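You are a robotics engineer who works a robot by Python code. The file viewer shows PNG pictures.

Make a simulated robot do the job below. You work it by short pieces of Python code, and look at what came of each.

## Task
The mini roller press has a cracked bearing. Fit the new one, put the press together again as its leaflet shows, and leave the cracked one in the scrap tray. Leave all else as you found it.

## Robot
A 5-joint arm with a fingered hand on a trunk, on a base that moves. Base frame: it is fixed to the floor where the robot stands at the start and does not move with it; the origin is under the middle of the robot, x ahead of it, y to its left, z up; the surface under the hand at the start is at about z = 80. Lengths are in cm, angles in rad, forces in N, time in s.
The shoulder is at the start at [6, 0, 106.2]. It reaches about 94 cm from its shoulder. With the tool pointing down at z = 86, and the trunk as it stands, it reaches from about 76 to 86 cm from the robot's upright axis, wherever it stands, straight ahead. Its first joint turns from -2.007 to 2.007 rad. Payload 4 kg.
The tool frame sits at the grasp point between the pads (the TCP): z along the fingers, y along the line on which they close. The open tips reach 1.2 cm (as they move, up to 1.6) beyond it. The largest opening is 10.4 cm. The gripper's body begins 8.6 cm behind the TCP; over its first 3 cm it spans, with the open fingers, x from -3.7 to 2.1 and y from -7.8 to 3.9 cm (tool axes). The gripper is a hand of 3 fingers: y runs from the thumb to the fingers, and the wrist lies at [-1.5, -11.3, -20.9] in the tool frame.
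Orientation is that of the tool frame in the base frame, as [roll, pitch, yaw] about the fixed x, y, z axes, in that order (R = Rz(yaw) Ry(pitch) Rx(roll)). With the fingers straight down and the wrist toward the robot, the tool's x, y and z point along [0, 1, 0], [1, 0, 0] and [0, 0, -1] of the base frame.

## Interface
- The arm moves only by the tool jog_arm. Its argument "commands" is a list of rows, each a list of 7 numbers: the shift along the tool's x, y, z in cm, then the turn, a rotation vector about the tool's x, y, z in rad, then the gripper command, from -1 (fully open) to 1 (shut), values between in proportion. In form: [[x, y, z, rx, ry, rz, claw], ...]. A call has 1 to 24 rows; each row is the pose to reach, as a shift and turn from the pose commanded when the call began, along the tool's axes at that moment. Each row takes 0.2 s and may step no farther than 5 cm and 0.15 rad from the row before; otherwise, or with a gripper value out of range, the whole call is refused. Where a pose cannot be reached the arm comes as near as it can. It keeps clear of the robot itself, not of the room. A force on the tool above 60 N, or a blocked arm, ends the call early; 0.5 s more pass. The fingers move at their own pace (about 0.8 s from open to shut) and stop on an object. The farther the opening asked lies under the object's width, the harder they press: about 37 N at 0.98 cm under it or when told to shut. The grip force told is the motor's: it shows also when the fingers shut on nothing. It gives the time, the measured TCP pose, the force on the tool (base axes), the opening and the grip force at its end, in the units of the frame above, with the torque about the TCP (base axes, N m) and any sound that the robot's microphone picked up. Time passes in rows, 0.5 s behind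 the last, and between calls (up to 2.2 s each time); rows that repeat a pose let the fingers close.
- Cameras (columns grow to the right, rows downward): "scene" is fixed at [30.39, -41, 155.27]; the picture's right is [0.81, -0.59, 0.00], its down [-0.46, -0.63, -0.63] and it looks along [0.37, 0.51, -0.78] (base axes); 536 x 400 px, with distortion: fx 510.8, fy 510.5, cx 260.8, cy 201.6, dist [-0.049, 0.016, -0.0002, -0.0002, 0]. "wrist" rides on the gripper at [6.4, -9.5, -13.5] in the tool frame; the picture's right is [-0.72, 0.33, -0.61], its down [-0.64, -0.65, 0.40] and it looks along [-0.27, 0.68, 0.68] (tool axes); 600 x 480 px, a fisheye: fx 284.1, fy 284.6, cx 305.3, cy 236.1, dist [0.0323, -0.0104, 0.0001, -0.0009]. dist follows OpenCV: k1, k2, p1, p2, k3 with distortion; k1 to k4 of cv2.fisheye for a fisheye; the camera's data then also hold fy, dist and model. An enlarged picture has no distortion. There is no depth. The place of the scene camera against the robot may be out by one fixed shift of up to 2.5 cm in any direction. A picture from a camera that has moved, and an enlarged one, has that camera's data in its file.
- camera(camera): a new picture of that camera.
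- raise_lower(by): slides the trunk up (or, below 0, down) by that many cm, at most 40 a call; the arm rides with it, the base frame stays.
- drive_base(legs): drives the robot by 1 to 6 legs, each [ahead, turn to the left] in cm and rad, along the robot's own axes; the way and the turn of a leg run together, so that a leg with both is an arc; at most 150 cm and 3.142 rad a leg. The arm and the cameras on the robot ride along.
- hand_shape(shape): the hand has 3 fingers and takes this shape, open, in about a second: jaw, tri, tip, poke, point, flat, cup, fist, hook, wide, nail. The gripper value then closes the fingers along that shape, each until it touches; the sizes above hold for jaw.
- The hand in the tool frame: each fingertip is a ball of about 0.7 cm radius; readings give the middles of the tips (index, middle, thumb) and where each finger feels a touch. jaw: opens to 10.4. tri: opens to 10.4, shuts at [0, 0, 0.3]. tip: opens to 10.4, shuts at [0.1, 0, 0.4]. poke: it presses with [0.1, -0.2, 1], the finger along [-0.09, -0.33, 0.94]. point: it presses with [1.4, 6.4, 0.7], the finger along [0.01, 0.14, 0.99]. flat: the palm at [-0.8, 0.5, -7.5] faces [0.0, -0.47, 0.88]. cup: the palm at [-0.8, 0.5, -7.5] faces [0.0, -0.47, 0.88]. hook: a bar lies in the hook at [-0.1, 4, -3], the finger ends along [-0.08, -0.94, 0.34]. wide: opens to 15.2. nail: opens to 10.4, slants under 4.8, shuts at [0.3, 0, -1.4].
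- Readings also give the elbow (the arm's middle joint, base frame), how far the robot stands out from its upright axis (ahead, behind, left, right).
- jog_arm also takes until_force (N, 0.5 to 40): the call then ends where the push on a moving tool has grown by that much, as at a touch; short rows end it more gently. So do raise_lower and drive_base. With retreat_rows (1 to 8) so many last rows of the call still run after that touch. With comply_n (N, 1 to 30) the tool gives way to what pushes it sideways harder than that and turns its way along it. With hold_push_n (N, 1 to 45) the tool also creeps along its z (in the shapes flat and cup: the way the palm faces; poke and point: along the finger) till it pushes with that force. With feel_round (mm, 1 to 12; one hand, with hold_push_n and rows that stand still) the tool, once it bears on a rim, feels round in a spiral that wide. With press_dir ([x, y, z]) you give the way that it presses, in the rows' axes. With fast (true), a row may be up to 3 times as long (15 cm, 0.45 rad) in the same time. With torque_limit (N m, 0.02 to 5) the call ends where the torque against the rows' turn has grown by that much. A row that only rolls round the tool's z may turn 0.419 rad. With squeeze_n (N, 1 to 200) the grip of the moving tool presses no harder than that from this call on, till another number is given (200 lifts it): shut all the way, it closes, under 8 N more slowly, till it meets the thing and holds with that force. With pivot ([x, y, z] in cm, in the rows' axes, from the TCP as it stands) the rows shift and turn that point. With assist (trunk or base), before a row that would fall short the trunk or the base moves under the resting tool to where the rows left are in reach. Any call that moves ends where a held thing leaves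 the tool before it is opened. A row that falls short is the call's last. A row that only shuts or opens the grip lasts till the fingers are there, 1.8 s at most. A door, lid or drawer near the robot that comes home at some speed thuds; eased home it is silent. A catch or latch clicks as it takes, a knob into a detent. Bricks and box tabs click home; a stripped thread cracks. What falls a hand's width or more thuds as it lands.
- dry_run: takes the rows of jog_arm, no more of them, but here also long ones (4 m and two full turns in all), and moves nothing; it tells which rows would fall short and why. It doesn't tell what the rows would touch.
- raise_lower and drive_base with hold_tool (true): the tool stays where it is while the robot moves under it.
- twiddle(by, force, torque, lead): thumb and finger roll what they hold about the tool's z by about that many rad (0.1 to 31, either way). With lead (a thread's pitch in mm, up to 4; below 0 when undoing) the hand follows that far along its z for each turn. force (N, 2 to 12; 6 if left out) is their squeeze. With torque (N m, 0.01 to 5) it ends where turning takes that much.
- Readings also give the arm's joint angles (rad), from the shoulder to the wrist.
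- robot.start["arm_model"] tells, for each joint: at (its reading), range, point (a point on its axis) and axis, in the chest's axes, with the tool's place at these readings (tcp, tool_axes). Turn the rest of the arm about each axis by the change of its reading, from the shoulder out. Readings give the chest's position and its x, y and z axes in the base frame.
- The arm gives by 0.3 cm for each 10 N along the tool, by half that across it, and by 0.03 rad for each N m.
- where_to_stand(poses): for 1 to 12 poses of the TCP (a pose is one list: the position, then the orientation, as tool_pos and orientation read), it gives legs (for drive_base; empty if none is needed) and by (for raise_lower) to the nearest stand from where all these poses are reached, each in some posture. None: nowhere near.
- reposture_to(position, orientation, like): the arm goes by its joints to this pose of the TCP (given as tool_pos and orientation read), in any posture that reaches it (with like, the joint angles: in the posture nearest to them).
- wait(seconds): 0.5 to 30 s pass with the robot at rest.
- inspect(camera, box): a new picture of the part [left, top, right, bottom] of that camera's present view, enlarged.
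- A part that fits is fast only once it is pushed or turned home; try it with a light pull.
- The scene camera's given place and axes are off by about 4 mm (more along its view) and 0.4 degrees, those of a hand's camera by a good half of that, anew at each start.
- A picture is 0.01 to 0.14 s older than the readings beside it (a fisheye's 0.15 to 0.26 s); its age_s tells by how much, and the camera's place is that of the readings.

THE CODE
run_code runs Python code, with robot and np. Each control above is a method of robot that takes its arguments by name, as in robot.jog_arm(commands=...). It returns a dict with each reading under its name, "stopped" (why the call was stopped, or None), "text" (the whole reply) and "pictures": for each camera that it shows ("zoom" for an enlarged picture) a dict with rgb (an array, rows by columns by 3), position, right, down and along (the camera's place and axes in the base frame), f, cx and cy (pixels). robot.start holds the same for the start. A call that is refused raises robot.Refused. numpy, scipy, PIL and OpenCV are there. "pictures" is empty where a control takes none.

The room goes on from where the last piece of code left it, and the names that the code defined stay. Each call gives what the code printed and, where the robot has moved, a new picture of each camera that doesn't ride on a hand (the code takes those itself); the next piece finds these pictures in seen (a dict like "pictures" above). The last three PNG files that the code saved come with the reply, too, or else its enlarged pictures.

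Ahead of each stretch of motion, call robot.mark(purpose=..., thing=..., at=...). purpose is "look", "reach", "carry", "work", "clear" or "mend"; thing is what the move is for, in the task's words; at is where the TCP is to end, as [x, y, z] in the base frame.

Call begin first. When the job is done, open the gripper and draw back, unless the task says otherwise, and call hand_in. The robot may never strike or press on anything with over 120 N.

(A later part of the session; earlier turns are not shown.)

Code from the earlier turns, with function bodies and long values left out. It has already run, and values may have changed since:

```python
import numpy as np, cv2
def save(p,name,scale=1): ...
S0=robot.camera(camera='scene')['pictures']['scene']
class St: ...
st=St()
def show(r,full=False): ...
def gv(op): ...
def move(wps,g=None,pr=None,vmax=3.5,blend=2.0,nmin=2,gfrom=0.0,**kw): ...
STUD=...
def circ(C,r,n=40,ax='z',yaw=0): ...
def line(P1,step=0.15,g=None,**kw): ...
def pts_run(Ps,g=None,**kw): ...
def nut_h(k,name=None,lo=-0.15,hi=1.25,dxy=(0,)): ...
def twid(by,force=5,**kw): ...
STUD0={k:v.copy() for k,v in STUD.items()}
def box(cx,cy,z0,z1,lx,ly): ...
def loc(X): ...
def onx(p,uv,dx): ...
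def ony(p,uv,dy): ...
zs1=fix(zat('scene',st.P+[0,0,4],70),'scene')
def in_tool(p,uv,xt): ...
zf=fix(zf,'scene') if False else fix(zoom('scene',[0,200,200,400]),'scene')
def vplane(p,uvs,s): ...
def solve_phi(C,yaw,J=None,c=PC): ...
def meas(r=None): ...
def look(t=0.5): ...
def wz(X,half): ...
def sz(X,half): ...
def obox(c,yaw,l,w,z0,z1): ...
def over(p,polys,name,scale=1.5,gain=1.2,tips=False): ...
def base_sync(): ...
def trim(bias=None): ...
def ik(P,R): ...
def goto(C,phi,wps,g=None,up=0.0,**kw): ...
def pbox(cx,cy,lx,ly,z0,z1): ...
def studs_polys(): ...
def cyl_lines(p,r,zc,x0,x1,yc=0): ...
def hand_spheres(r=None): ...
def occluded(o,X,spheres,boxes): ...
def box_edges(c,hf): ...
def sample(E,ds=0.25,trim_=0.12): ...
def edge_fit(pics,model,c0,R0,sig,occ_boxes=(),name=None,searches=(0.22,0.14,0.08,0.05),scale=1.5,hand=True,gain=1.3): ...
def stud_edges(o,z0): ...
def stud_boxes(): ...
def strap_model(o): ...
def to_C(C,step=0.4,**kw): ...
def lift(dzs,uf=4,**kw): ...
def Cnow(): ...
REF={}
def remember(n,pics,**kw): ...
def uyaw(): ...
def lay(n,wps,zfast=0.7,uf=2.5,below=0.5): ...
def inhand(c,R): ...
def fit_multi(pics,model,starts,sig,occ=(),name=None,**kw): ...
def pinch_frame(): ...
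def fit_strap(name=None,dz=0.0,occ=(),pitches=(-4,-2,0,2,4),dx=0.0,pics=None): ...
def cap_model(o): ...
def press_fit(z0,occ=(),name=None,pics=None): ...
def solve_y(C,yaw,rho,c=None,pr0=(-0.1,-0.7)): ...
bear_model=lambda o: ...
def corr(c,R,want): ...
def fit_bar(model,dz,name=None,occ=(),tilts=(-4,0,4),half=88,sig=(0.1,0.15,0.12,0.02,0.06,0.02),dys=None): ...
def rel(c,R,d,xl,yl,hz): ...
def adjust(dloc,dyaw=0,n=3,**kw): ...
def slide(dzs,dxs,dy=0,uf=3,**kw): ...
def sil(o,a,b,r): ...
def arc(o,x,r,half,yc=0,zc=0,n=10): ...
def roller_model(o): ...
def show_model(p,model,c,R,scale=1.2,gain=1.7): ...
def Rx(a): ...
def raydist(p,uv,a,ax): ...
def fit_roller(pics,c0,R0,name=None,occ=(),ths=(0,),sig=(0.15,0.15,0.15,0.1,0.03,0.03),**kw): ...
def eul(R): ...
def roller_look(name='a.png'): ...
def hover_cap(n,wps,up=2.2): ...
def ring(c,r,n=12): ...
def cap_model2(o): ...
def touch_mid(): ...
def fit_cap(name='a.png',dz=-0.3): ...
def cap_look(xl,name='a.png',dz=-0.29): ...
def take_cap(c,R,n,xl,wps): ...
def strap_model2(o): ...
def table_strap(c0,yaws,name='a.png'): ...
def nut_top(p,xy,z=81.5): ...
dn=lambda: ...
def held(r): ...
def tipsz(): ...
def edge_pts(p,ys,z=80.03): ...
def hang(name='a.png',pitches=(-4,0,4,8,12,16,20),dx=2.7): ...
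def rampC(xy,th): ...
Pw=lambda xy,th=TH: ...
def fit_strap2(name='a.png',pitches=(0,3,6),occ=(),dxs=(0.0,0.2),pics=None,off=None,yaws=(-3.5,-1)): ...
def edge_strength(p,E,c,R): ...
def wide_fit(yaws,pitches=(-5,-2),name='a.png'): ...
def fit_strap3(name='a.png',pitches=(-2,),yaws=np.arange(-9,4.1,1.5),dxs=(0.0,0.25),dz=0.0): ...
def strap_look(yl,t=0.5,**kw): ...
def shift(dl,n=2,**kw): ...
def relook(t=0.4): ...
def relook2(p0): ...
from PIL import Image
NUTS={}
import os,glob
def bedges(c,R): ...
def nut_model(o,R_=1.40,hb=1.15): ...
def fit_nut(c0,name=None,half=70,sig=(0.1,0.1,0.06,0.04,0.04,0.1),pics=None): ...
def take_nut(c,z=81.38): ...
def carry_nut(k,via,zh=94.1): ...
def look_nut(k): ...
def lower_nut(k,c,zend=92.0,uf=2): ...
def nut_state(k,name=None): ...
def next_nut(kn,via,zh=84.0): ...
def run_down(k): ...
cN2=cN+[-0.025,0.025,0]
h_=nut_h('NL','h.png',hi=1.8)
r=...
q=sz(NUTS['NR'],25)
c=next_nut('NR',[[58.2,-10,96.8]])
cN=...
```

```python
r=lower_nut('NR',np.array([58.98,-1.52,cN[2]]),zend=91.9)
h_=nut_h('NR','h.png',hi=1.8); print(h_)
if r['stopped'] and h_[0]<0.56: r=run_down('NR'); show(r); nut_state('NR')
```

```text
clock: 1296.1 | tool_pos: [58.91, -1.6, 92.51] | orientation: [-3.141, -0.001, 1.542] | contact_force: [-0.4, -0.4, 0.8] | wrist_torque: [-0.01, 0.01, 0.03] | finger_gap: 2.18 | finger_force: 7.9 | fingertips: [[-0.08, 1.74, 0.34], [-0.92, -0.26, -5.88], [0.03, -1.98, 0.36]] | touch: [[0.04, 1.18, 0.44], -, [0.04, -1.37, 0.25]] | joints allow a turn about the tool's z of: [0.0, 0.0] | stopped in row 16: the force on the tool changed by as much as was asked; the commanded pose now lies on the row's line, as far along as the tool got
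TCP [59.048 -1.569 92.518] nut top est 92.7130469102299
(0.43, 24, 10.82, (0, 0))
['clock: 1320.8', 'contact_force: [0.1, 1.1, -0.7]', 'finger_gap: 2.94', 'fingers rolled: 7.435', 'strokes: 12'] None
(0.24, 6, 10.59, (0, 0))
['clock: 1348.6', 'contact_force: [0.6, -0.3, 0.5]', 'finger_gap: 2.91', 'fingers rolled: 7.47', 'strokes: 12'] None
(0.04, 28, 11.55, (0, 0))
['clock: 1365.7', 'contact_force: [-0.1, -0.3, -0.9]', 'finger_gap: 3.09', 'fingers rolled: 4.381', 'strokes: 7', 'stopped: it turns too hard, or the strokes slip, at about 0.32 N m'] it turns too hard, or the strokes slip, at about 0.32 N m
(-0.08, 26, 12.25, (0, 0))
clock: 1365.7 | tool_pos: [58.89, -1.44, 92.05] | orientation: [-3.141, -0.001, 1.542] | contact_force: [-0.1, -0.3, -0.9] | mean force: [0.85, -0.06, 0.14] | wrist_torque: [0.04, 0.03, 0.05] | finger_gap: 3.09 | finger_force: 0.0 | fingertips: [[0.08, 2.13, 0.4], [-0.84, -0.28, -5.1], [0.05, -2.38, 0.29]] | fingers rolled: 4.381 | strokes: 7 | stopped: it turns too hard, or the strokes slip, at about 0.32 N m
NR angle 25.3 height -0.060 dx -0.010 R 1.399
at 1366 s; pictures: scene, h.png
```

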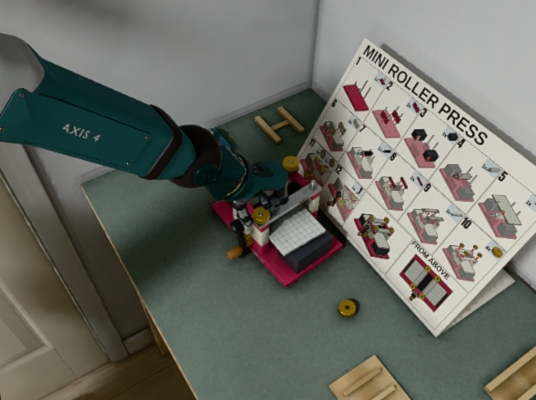

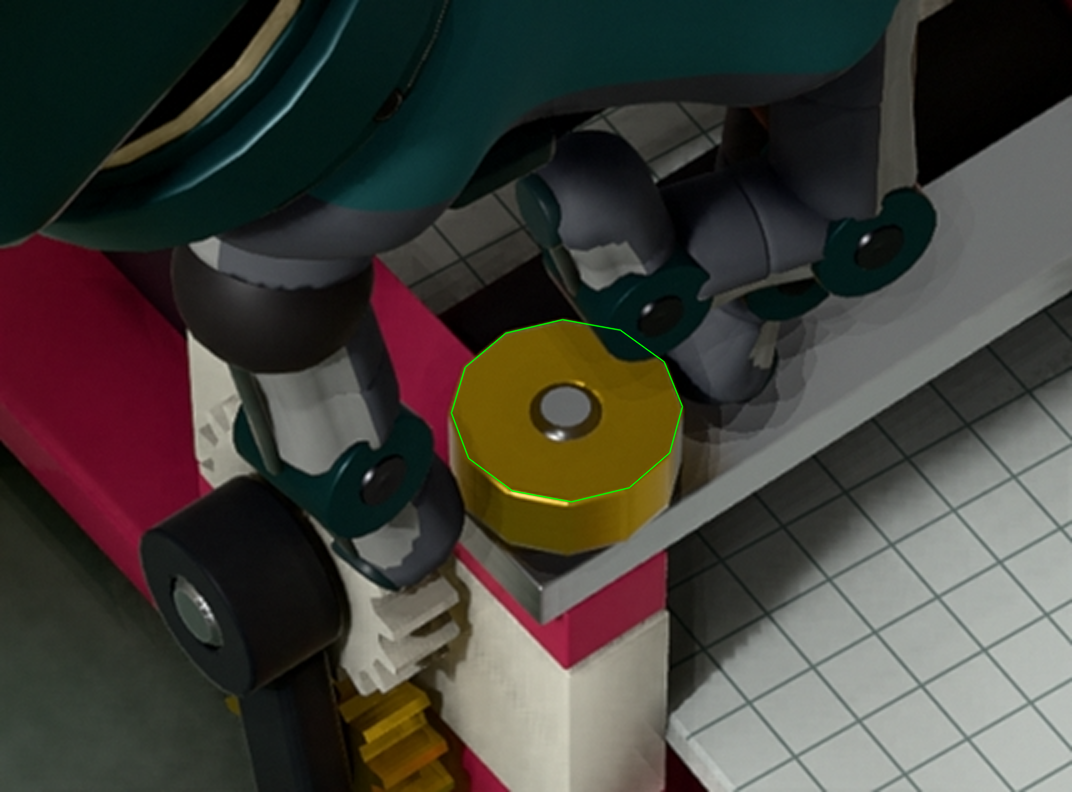

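```python
q=sz(NUTS['FR'],25); NUTS['FR']=nut_top(q,NUTS['FR'][:2]); print(NUTS['FR'])
c=next_nut('FR',[[62,-12,96.8]])
```

```text
[ 63.745 -18.915  81.5  ]
clock: 1370.4 | tool_pos: [63.86, -18.95, 83.84] | orientation: [3.14, -0.001, 1.256] | contact_force: [-0.6, 0.5, -0.1] | wrist_torque: [0.01, 0.01, 0.01] | finger_gap: 3.78 | finger_force: 0.1 | fingertips: [[-0.03, 2.59, 0.38], [-0.84, -0.34, -4.67], [0.02, -2.69, 0.29]] | joints allow a turn about the tool's z of: [0.0, 0.0]
est-cmd [-0.064  0.043 -0.078] [ 0.    -0.002 -0.001]
fit shift [0.138 0.035 0.   ] turn deg [-0.015 -0.003  2.208] n 33 mad 0.012 sd [0.02  0.026 0.029] [0.283 0.285 3.398]
nut [ 63.857 -18.827  81.5  ] scene said [ 63.745 -18.915  81.5  ] in hand [-0.096  0.022 -2.091]
at 1371 s; pictures: scene, n0.png
```

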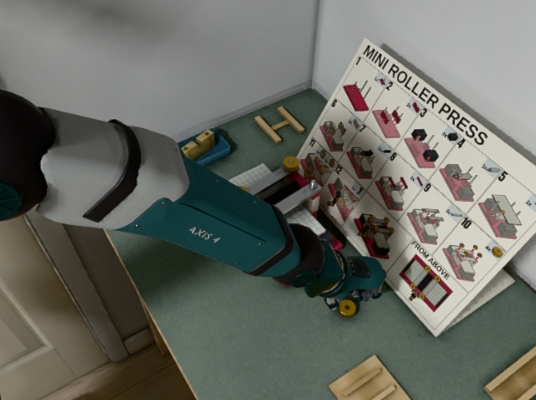

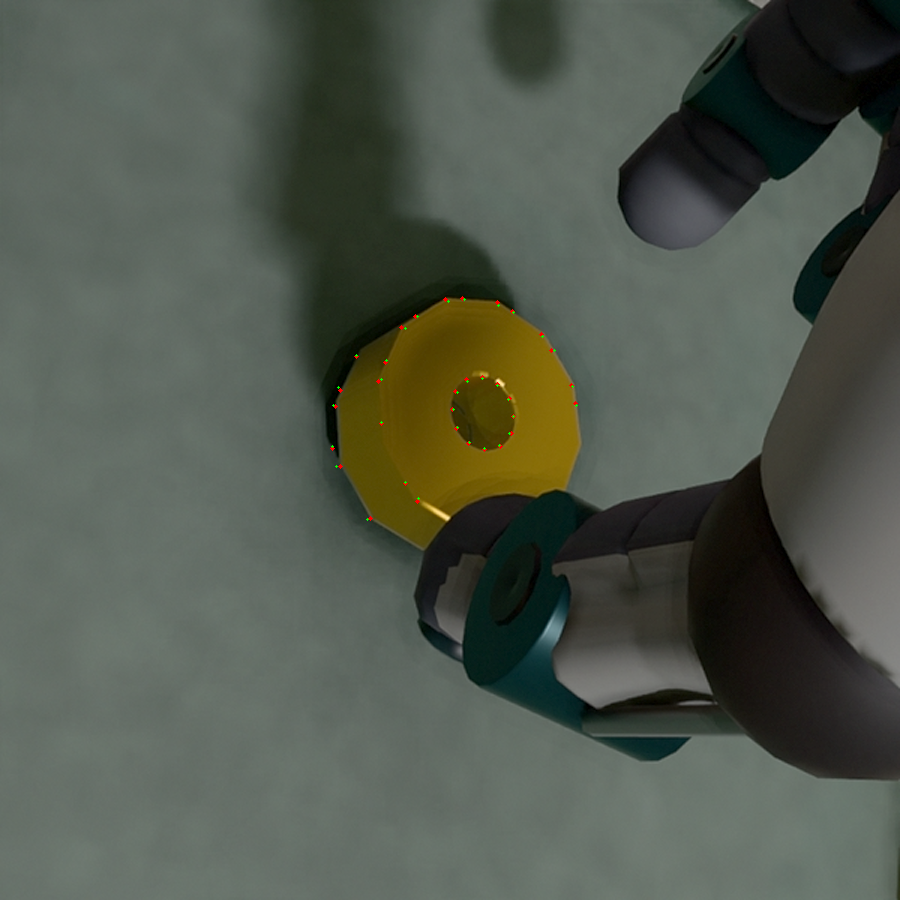

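```python
if take_nut(c,z=81.32-0.7*(st.PW[0][2]-st.P[2])):
    if carry_nut('FR',[10,[67.5,-8,96.5]]):
        cN,RN=look_nut('FR')
        ps=sz(STUD['FR']+[0,0,0.5],30); over(ps,[circ(STUD['FR'],0.3),circ(STUD['FR']-[0,0,1.57],0.45),circ(cN,1.38),circ(cN,0.43)],'s.png',scale=1.5)
        pw=wz(STUD['FR']+[0,0,0.5],75); over(pw,[circ(STUD['FR'],0.3),circ(STUD['FR']-[0,0,1.57],0.45),circ(cN,1.38)],'w.png'); print(STUD['FR'])
```

```text
clock: 1374.4 | tool_pos: [64.01, -18.89, 81.23] | orientation: [3.14, -0.003, 1.256] | contact_force: [-1.2, 0.2, -0.4] | mean force: [0.06, -0.12, 0.18] | wrist_torque: [0.0, -0.01, 0.01] | finger_gap: 2.31 | finger_force: 8.1 | fingertips: [[0.01, 1.68, 0.38], [-0.9, -0.28, -5.54], [0.05, -1.82, 0.26]] | touch: [[0.11, 1.32, 0.4], -, [-0.01, -1.37, 0.28]] | joints allow a turn about the tool's z of: [0.0, 0.0]
clock: 1377.8 | tool_pos: [70.3, -0.98, 93.93] | orientation: [-3.14, -0.006, 1.549] | contact_force: [-0.3, -0.6, -1.0] | wrist_torque: [-0.01, -0.01, 0.0] | finger_gap: 2.24 | finger_force: 8.1 | fingertips: [[0.01, 1.68, 0.38], [-0.84, -0.26, -5.79], [0.05, -1.82, 0.26]] | touch: [[0.06, 1.22, 0.38], -, [-0.06, -1.43, 0.33]] | joints allow a turn about the tool's z of: [0.0, 0.0]
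est-cmd [-0.056  0.196 -0.088] [ 0.006  0.001 -0.004]
fit shift [ 0.074 -0.096  0.036] turn deg [ 0.711 -0.322 -0.096] n 17 mad 0.007 sd [0.047 0.03  0.054] [1.554 1.923 3.852]
nut [70.329 -1.011 94.228] [ 0.711 -0.322 -0.096] tool [-0.064  0.006 -0.216]
[70.179 -1.138 92.229]
at 1378 s; pictures: scene, n.png, s.png, w.png
```

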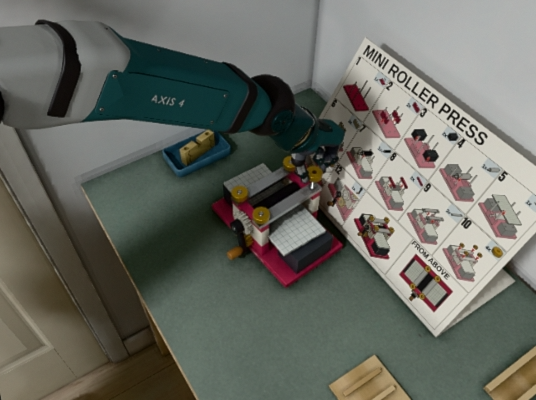

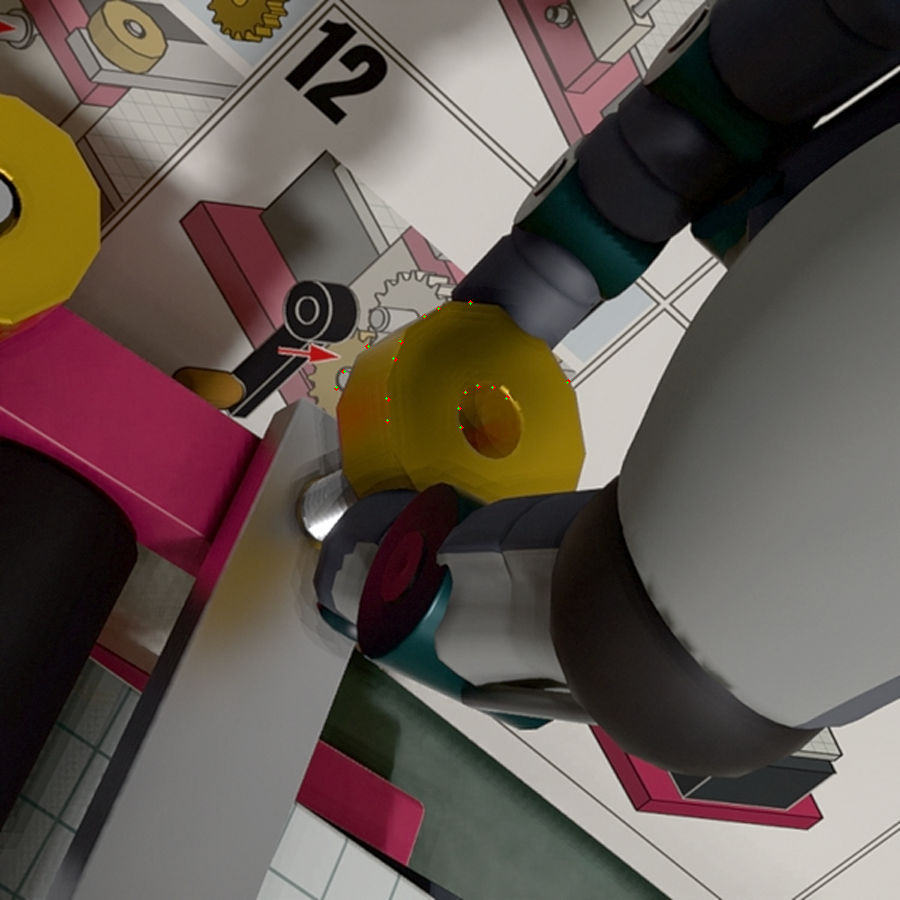

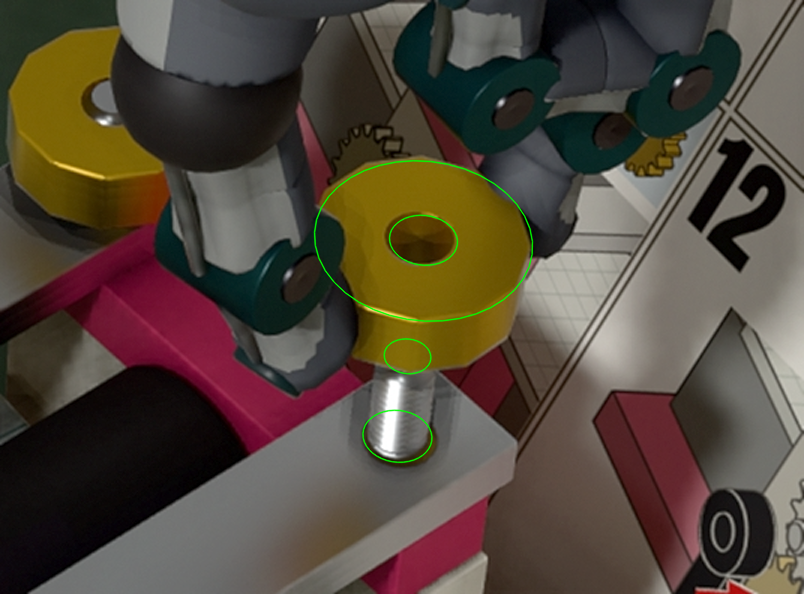

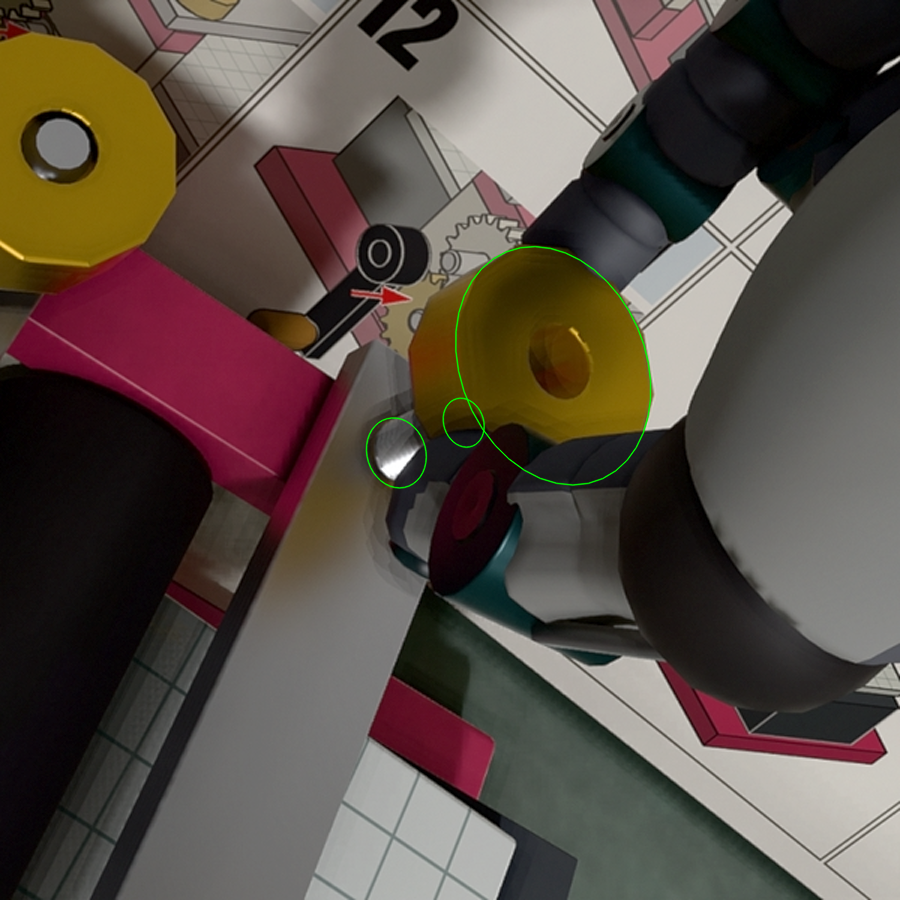

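```python
a=st.P.copy(); d=np.array([-0.11,-0.12,0])
r=pts_run([a+d*0.6-[0,0,0.15],a+d-[0,0,0.35]],until_force=2,quiet=True)
cN,RN=look_nut('FR'); cc=cN+[-0.035,0.015,0]; print(cc-STUD['FR'])
if np.linalg.norm((cc-STUD['FR'])[:2])<0.16:
    r=lower_nut('FR',cc,zend=91.9)
    h_=nut_h('FR','h.png',hi=1.8); print(h_)
    if r['stopped'] and h_[0]<0.56: r=run_down('FR'); show(r); nut_state('FR')
```

```text
est-cmd [-0.056  0.161 -0.124] [ 0.004  0.001 -0.004]
fit shift [ 0.055 -0.126  0.038] turn deg [-0.202 -0.253 -0.849] n 18 mad 0.007 sd [0.038 0.039 0.054] [1.672 1.997 3.993]
nut [70.236 -1.172 93.844] [-0.161 -0.282 17.151] tool [-0.071  0.024 -0.218]
[ 0.021 -0.019  1.615]
clock: 1382.6 | tool_pos: [70.13, -1.07, 92.35] | orientation: [3.141, -0.003, 1.548] | contact_force: [-0.4, -1.1, 0.3] | wrist_torque: [0.02, -0.06, 0.01] | finger_gap: 2.24 | finger_force: 8.4 | fingertips: [[0.01, 1.68, 0.38], [-0.84, -0.26, -5.79], [0.11, -1.9, 0.31]] | touch: [[-0.05, 1.27, 0.45], -, [0.03, -1.3, 0.34]] | joints allow a turn about the tool's z of: [0.0, 0.0] | stopped in row 12: the force on the tool changed by as much as was asked; the commanded pose now lies on the row's line, as far along as the tool got
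TCP [70.248 -1.242 92.355] nut top est 92.4490768535537
(0.45, 20, 11.58, (0, 0))
['clock: 1407.3', 'contact_force: [-1.5, -0.2, -0.3]', 'finger_gap: 2.89', 'fingers rolled: 7.505', 'strokes: 12'] None
(0.28, 14, 11.47, (0, 0))
['clock: 1435.0', 'contact_force: [-0.6, 0.3, -0.2]', 'finger_gap: 3.1', 'fingers rolled: 7.418', 'strokes: 12'] None
(0.1, 2, 11.32, (0, 0))
['clock: 1456.1', 'contact_force: [0.2, -0.1, 0.1]', 'finger_gap: 3.18', 'fingers rolled: 6.196', 'strokes: 9', 'stopped: it turns too hard, or the strokes slip, at about 0.34 N m'] it turns too hard, or the strokes slip, at about 0.34 N m
(-0.06, 18, 12.69, (0, 0))
clock: 1456.1 | tool_pos: [70.09, -1.09, 91.93] | orientation: [3.141, -0.003, 1.55] | contact_force: [0.2, -0.1, 0.1] | mean force: [0.52, 0.76, 0.05] | wrist_torque: [-0.01, -0.03, 0.01] | finger_gap: 3.18 | finger_force: 0.0 | fingertips: [[0.05, 2.32, 0.46], [-0.91, -0.29, -5.01], [0.12, -2.4, 0.29]] | fingers rolled: 6.196 | strokes: 9 | stopped: it turns too hard, or the strokes slip, at about 0.34 N m
FR angle 18.9 height -0.042 dx -0.016 R 1.401
at 1456 s; pictures: scene, n.png, h.png
```

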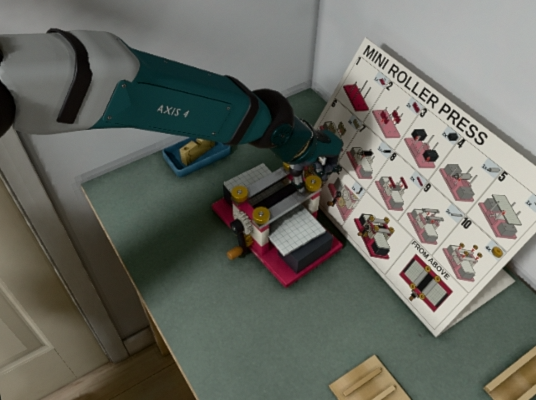

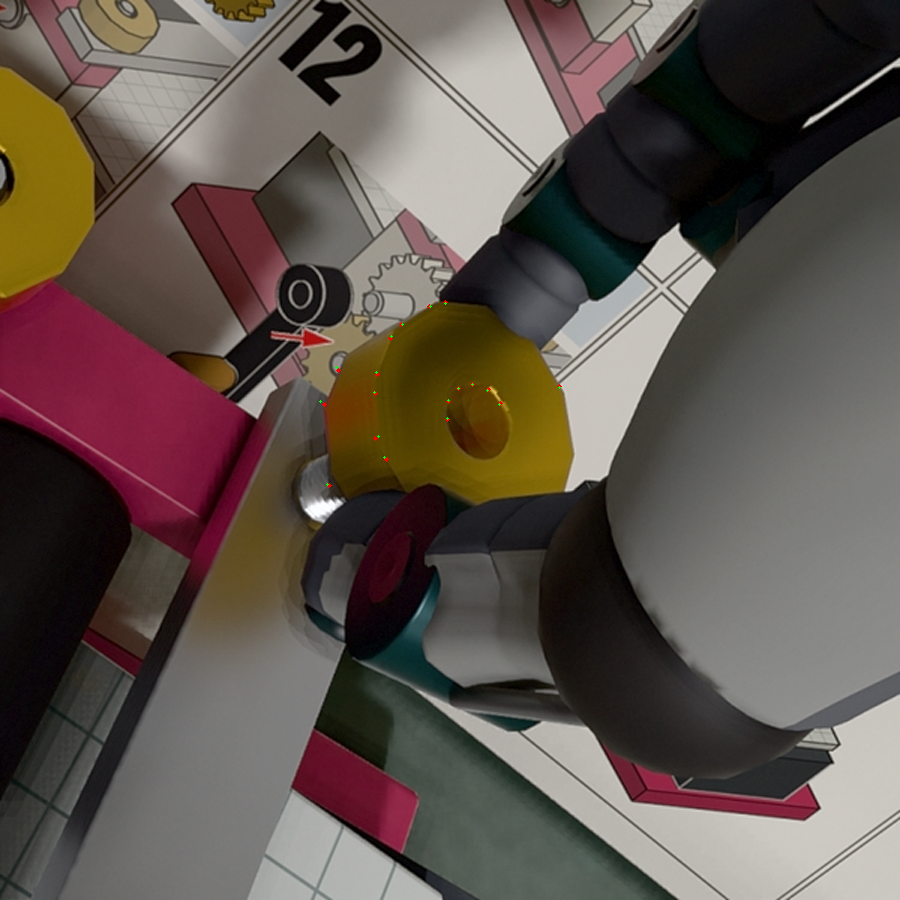

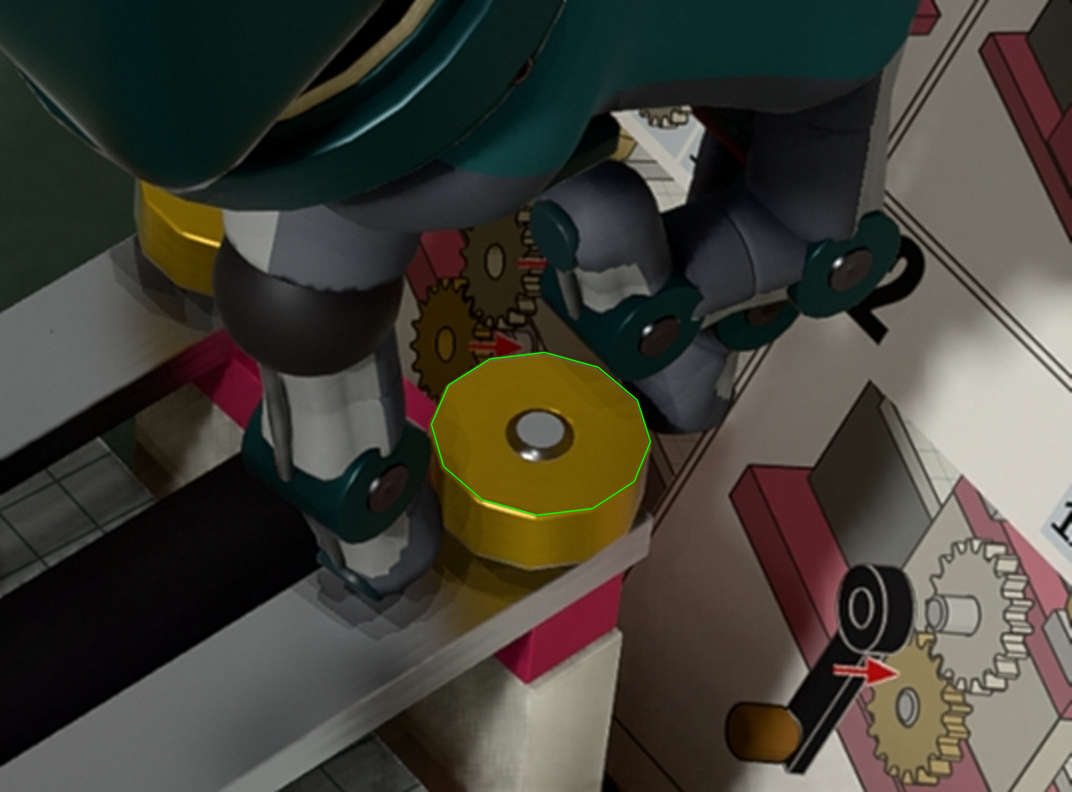

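```python
robot.mark(purpose='clear',thing='mini roller press',at=[47,1,102])
st.g=gv(3.8); r=pts_run([st.P+[0,0,dz] for dz in (0,0.25,0.8)],until_force=4,quiet=True)
if not r['stopped']:
    r=move([st.P+[-0.5,0,6],[47,1,102]],g=-1.0,gfrom=0.45,blend=4.0,vmax=3.0)
    look()
S=robot.camera(camera='scene')['pictures']['scene']
a=cv2.resize(S0['rgb'],None,fx=1.5,fy=1.5,interpolation=cv2.INTER_CUBIC); b=cv2.resize(S['rgb'],None,fx=1.5,fy=1.5,interpolation=cv2.INTER_CUBIC)
Image.fromarray(np.vstack([a,b])).save('cmp.png')
ps=sz([63,0,86],85); save(ps,'s.png',2)
pw=wz([60,1.5,87],110); save(pw,'w.png',1.6)
for k in STUD: nut_state(k)
```

```text
clock: 1460.4 | tool_pos: [46.93, 1.13, 101.97] | orientation: [3.136, 0.0, 1.595] | contact_force: [-0.8, -0.8, -0.8] | wrist_torque: [0.0, -0.01, 0.01] | finger_gap: 9.27 | finger_force: 0.1 | fingertips: [[0.06, 5.61, 0.28], [-0.9, -0.24, -4.74], [-0.09, -5.96, 0.13]] | joints allow a turn about the tool's z of: [0.0, 0.0]
est-cmd [-0.02   0.176 -0.032] [ 0.001 -0.003  0.001]
NL angle 21.2 height -0.087 dx 0.013 R 1.393
NR angle 25.2 height -0.052 dx -0.013 R 1.393
FL angle 16.5 height -0.092 dx 0.007 R 1.423
FR angle 18.1 height -0.056 dx -0.009 R 1.405
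at 1466 s; pictures: scene, cmp.png, s.png, w.png
```

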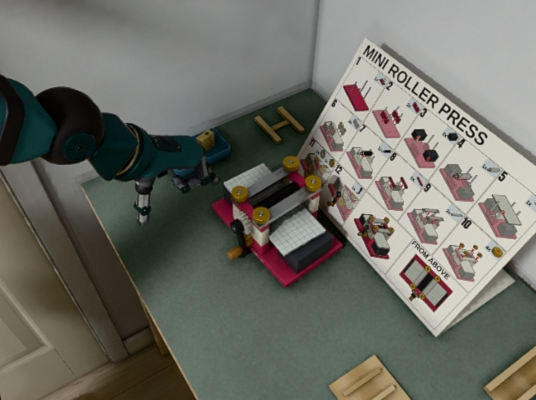

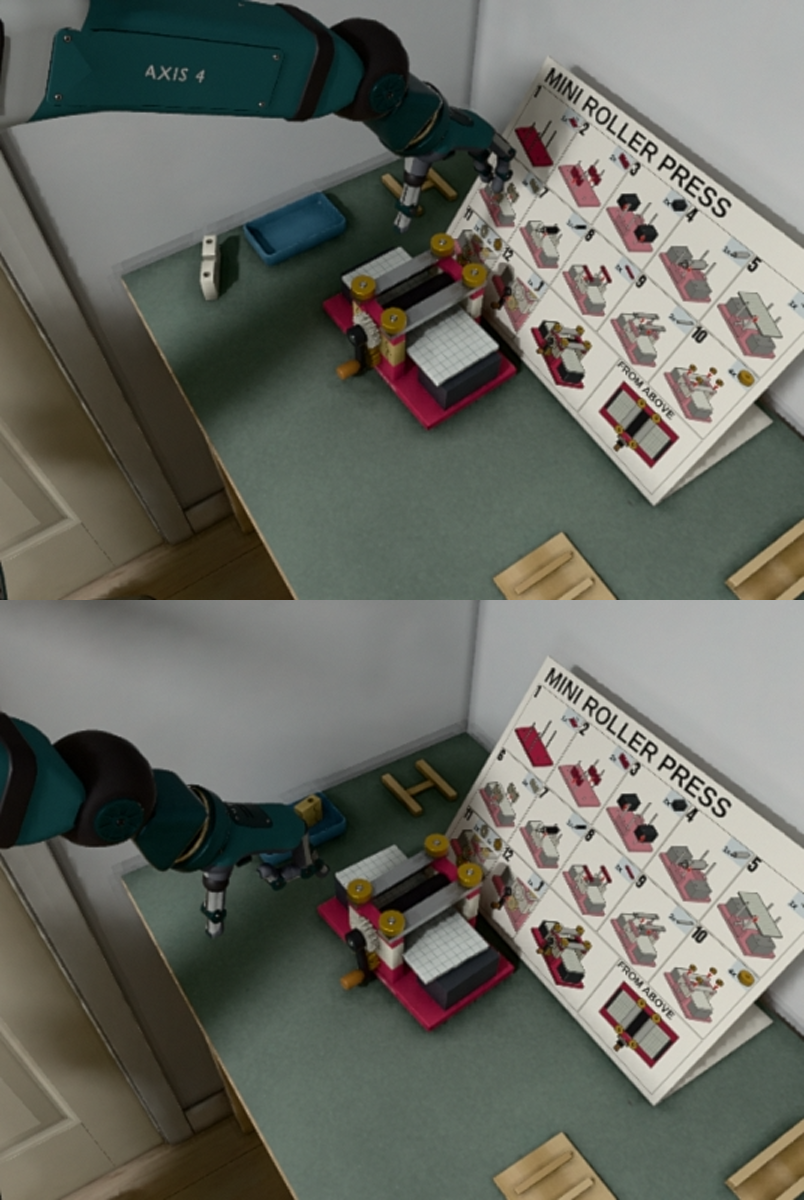

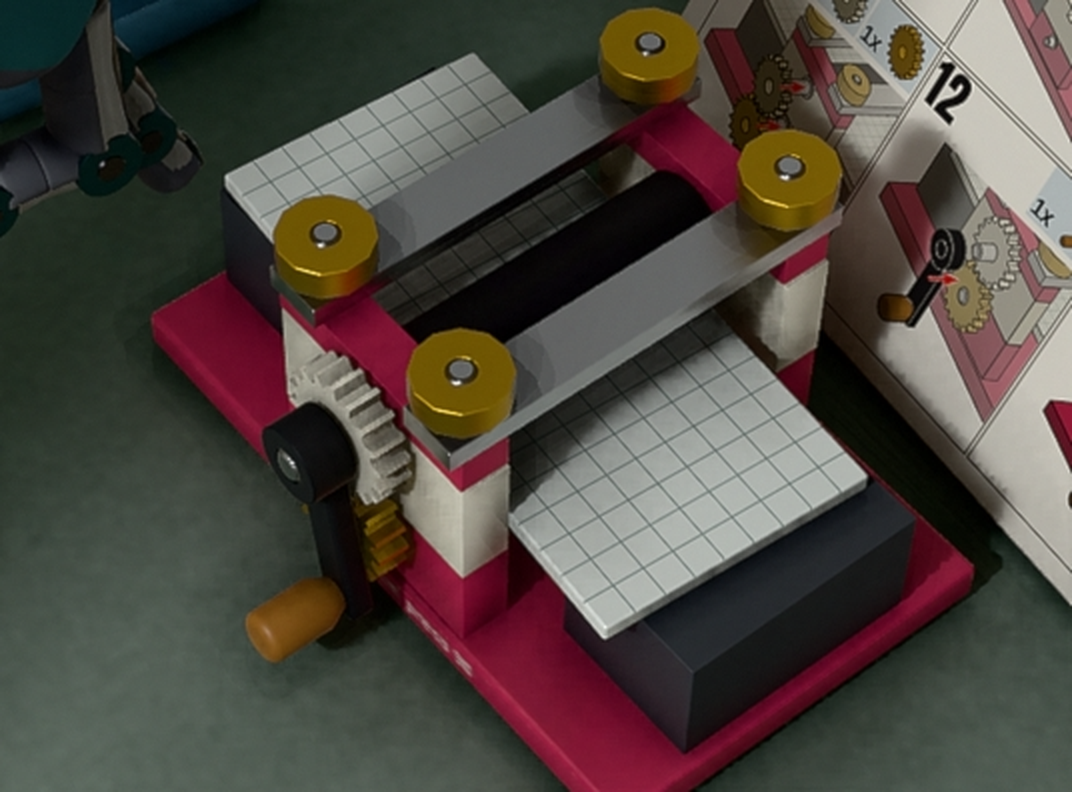

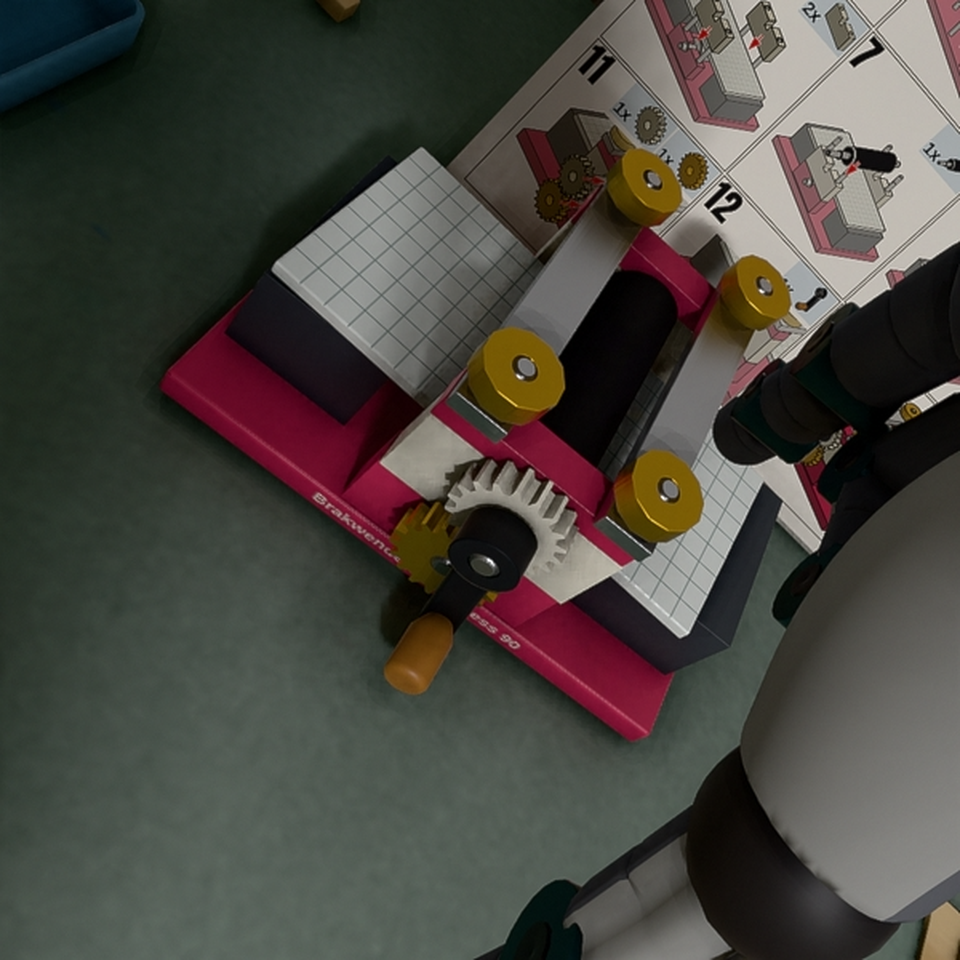

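```python
def crop(p,box,sc):
    im=p['rgb'][box[1]:box[3],box[0]:box[2]]; return cv2.resize(im,None,fx=sc,fy=sc,interpolation=cv2.INTER_CUBIC)
a=crop(S0,(205,150,355,295),5); b=crop(S,(205,150,355,295),5)
Image.fromarray(np.hstack([a,b])).save('cmp.png')
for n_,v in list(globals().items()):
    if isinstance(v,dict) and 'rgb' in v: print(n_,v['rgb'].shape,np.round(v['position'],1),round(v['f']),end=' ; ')
print(); print(list(REF.keys())); print(STUD0); fs=sorted(glob.glob('*zoom.png')); print(len(fs),fs[:30])
```

```text
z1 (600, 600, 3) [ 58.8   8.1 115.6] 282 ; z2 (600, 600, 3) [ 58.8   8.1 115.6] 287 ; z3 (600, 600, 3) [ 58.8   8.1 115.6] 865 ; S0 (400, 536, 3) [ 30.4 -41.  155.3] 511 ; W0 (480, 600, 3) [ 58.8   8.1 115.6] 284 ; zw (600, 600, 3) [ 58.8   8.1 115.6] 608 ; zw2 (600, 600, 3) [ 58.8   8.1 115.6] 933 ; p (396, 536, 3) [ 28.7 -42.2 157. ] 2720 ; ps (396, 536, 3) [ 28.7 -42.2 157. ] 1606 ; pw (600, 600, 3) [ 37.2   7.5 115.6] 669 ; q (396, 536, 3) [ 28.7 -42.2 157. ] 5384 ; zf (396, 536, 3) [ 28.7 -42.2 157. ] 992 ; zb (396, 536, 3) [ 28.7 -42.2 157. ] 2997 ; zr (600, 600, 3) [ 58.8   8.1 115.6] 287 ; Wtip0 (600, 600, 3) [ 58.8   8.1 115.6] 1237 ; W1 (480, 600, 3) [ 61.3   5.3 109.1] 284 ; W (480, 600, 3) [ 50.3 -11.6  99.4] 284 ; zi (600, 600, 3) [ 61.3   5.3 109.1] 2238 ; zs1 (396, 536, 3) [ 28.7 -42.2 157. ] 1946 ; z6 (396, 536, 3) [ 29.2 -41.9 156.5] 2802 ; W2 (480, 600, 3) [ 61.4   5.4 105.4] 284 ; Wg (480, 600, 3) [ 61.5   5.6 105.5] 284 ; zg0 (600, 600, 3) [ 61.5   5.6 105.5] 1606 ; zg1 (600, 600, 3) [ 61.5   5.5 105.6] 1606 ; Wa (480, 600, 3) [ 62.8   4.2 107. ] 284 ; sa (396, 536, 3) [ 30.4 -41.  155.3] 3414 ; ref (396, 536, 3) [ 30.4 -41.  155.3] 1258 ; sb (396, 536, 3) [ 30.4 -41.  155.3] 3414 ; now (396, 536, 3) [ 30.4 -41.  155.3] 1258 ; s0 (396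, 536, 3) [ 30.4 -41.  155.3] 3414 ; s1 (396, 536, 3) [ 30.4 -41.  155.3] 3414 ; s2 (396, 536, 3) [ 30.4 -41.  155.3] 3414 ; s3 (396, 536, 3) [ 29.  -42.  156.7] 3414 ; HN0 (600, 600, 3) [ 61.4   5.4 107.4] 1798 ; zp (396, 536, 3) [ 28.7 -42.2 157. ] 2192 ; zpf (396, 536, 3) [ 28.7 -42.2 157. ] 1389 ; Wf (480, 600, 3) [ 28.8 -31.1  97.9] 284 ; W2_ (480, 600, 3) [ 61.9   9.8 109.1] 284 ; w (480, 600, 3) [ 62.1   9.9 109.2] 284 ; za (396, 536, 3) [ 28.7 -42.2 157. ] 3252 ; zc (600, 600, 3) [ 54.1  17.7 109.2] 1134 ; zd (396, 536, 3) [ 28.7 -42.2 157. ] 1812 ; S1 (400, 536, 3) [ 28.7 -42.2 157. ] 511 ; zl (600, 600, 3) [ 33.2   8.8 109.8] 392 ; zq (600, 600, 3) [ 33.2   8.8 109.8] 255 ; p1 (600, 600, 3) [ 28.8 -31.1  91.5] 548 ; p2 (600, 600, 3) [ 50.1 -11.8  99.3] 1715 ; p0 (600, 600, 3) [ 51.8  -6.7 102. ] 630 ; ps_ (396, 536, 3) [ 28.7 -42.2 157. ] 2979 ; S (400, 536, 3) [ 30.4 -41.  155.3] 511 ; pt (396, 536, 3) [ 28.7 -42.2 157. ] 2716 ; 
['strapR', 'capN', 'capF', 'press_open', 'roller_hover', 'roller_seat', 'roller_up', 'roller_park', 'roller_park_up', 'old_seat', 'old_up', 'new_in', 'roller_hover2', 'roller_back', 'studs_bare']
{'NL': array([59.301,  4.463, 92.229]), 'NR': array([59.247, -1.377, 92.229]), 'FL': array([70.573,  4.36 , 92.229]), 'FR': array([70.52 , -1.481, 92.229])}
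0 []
at 1466 s; pictures: cmp.png
```

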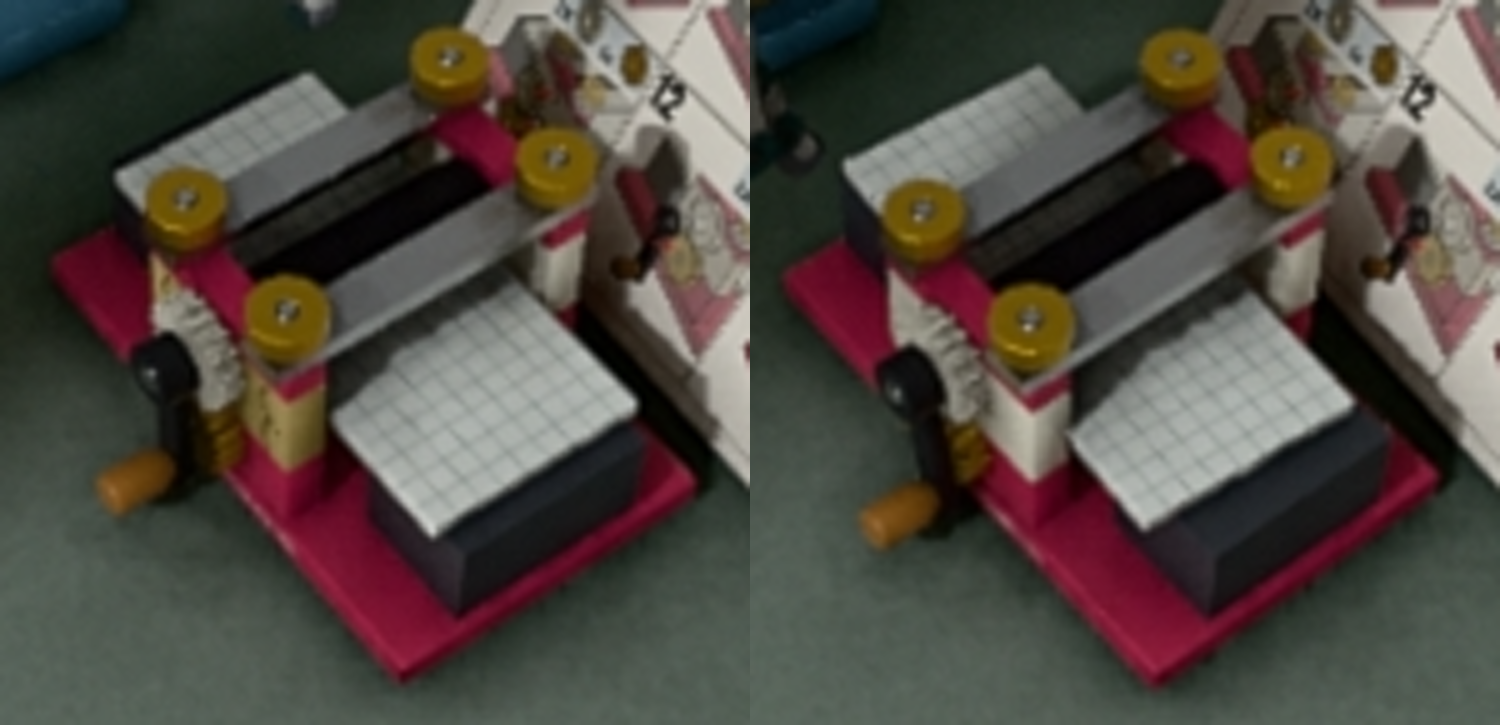

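```python
save(zf,'a.png',2); save(zs1,'b.png',2)
psb=sz([64.4,0,85],75); save(psb,'c.png',2)
```

```text
at 1468 s; pictures: a.png, b.png, c.png
```

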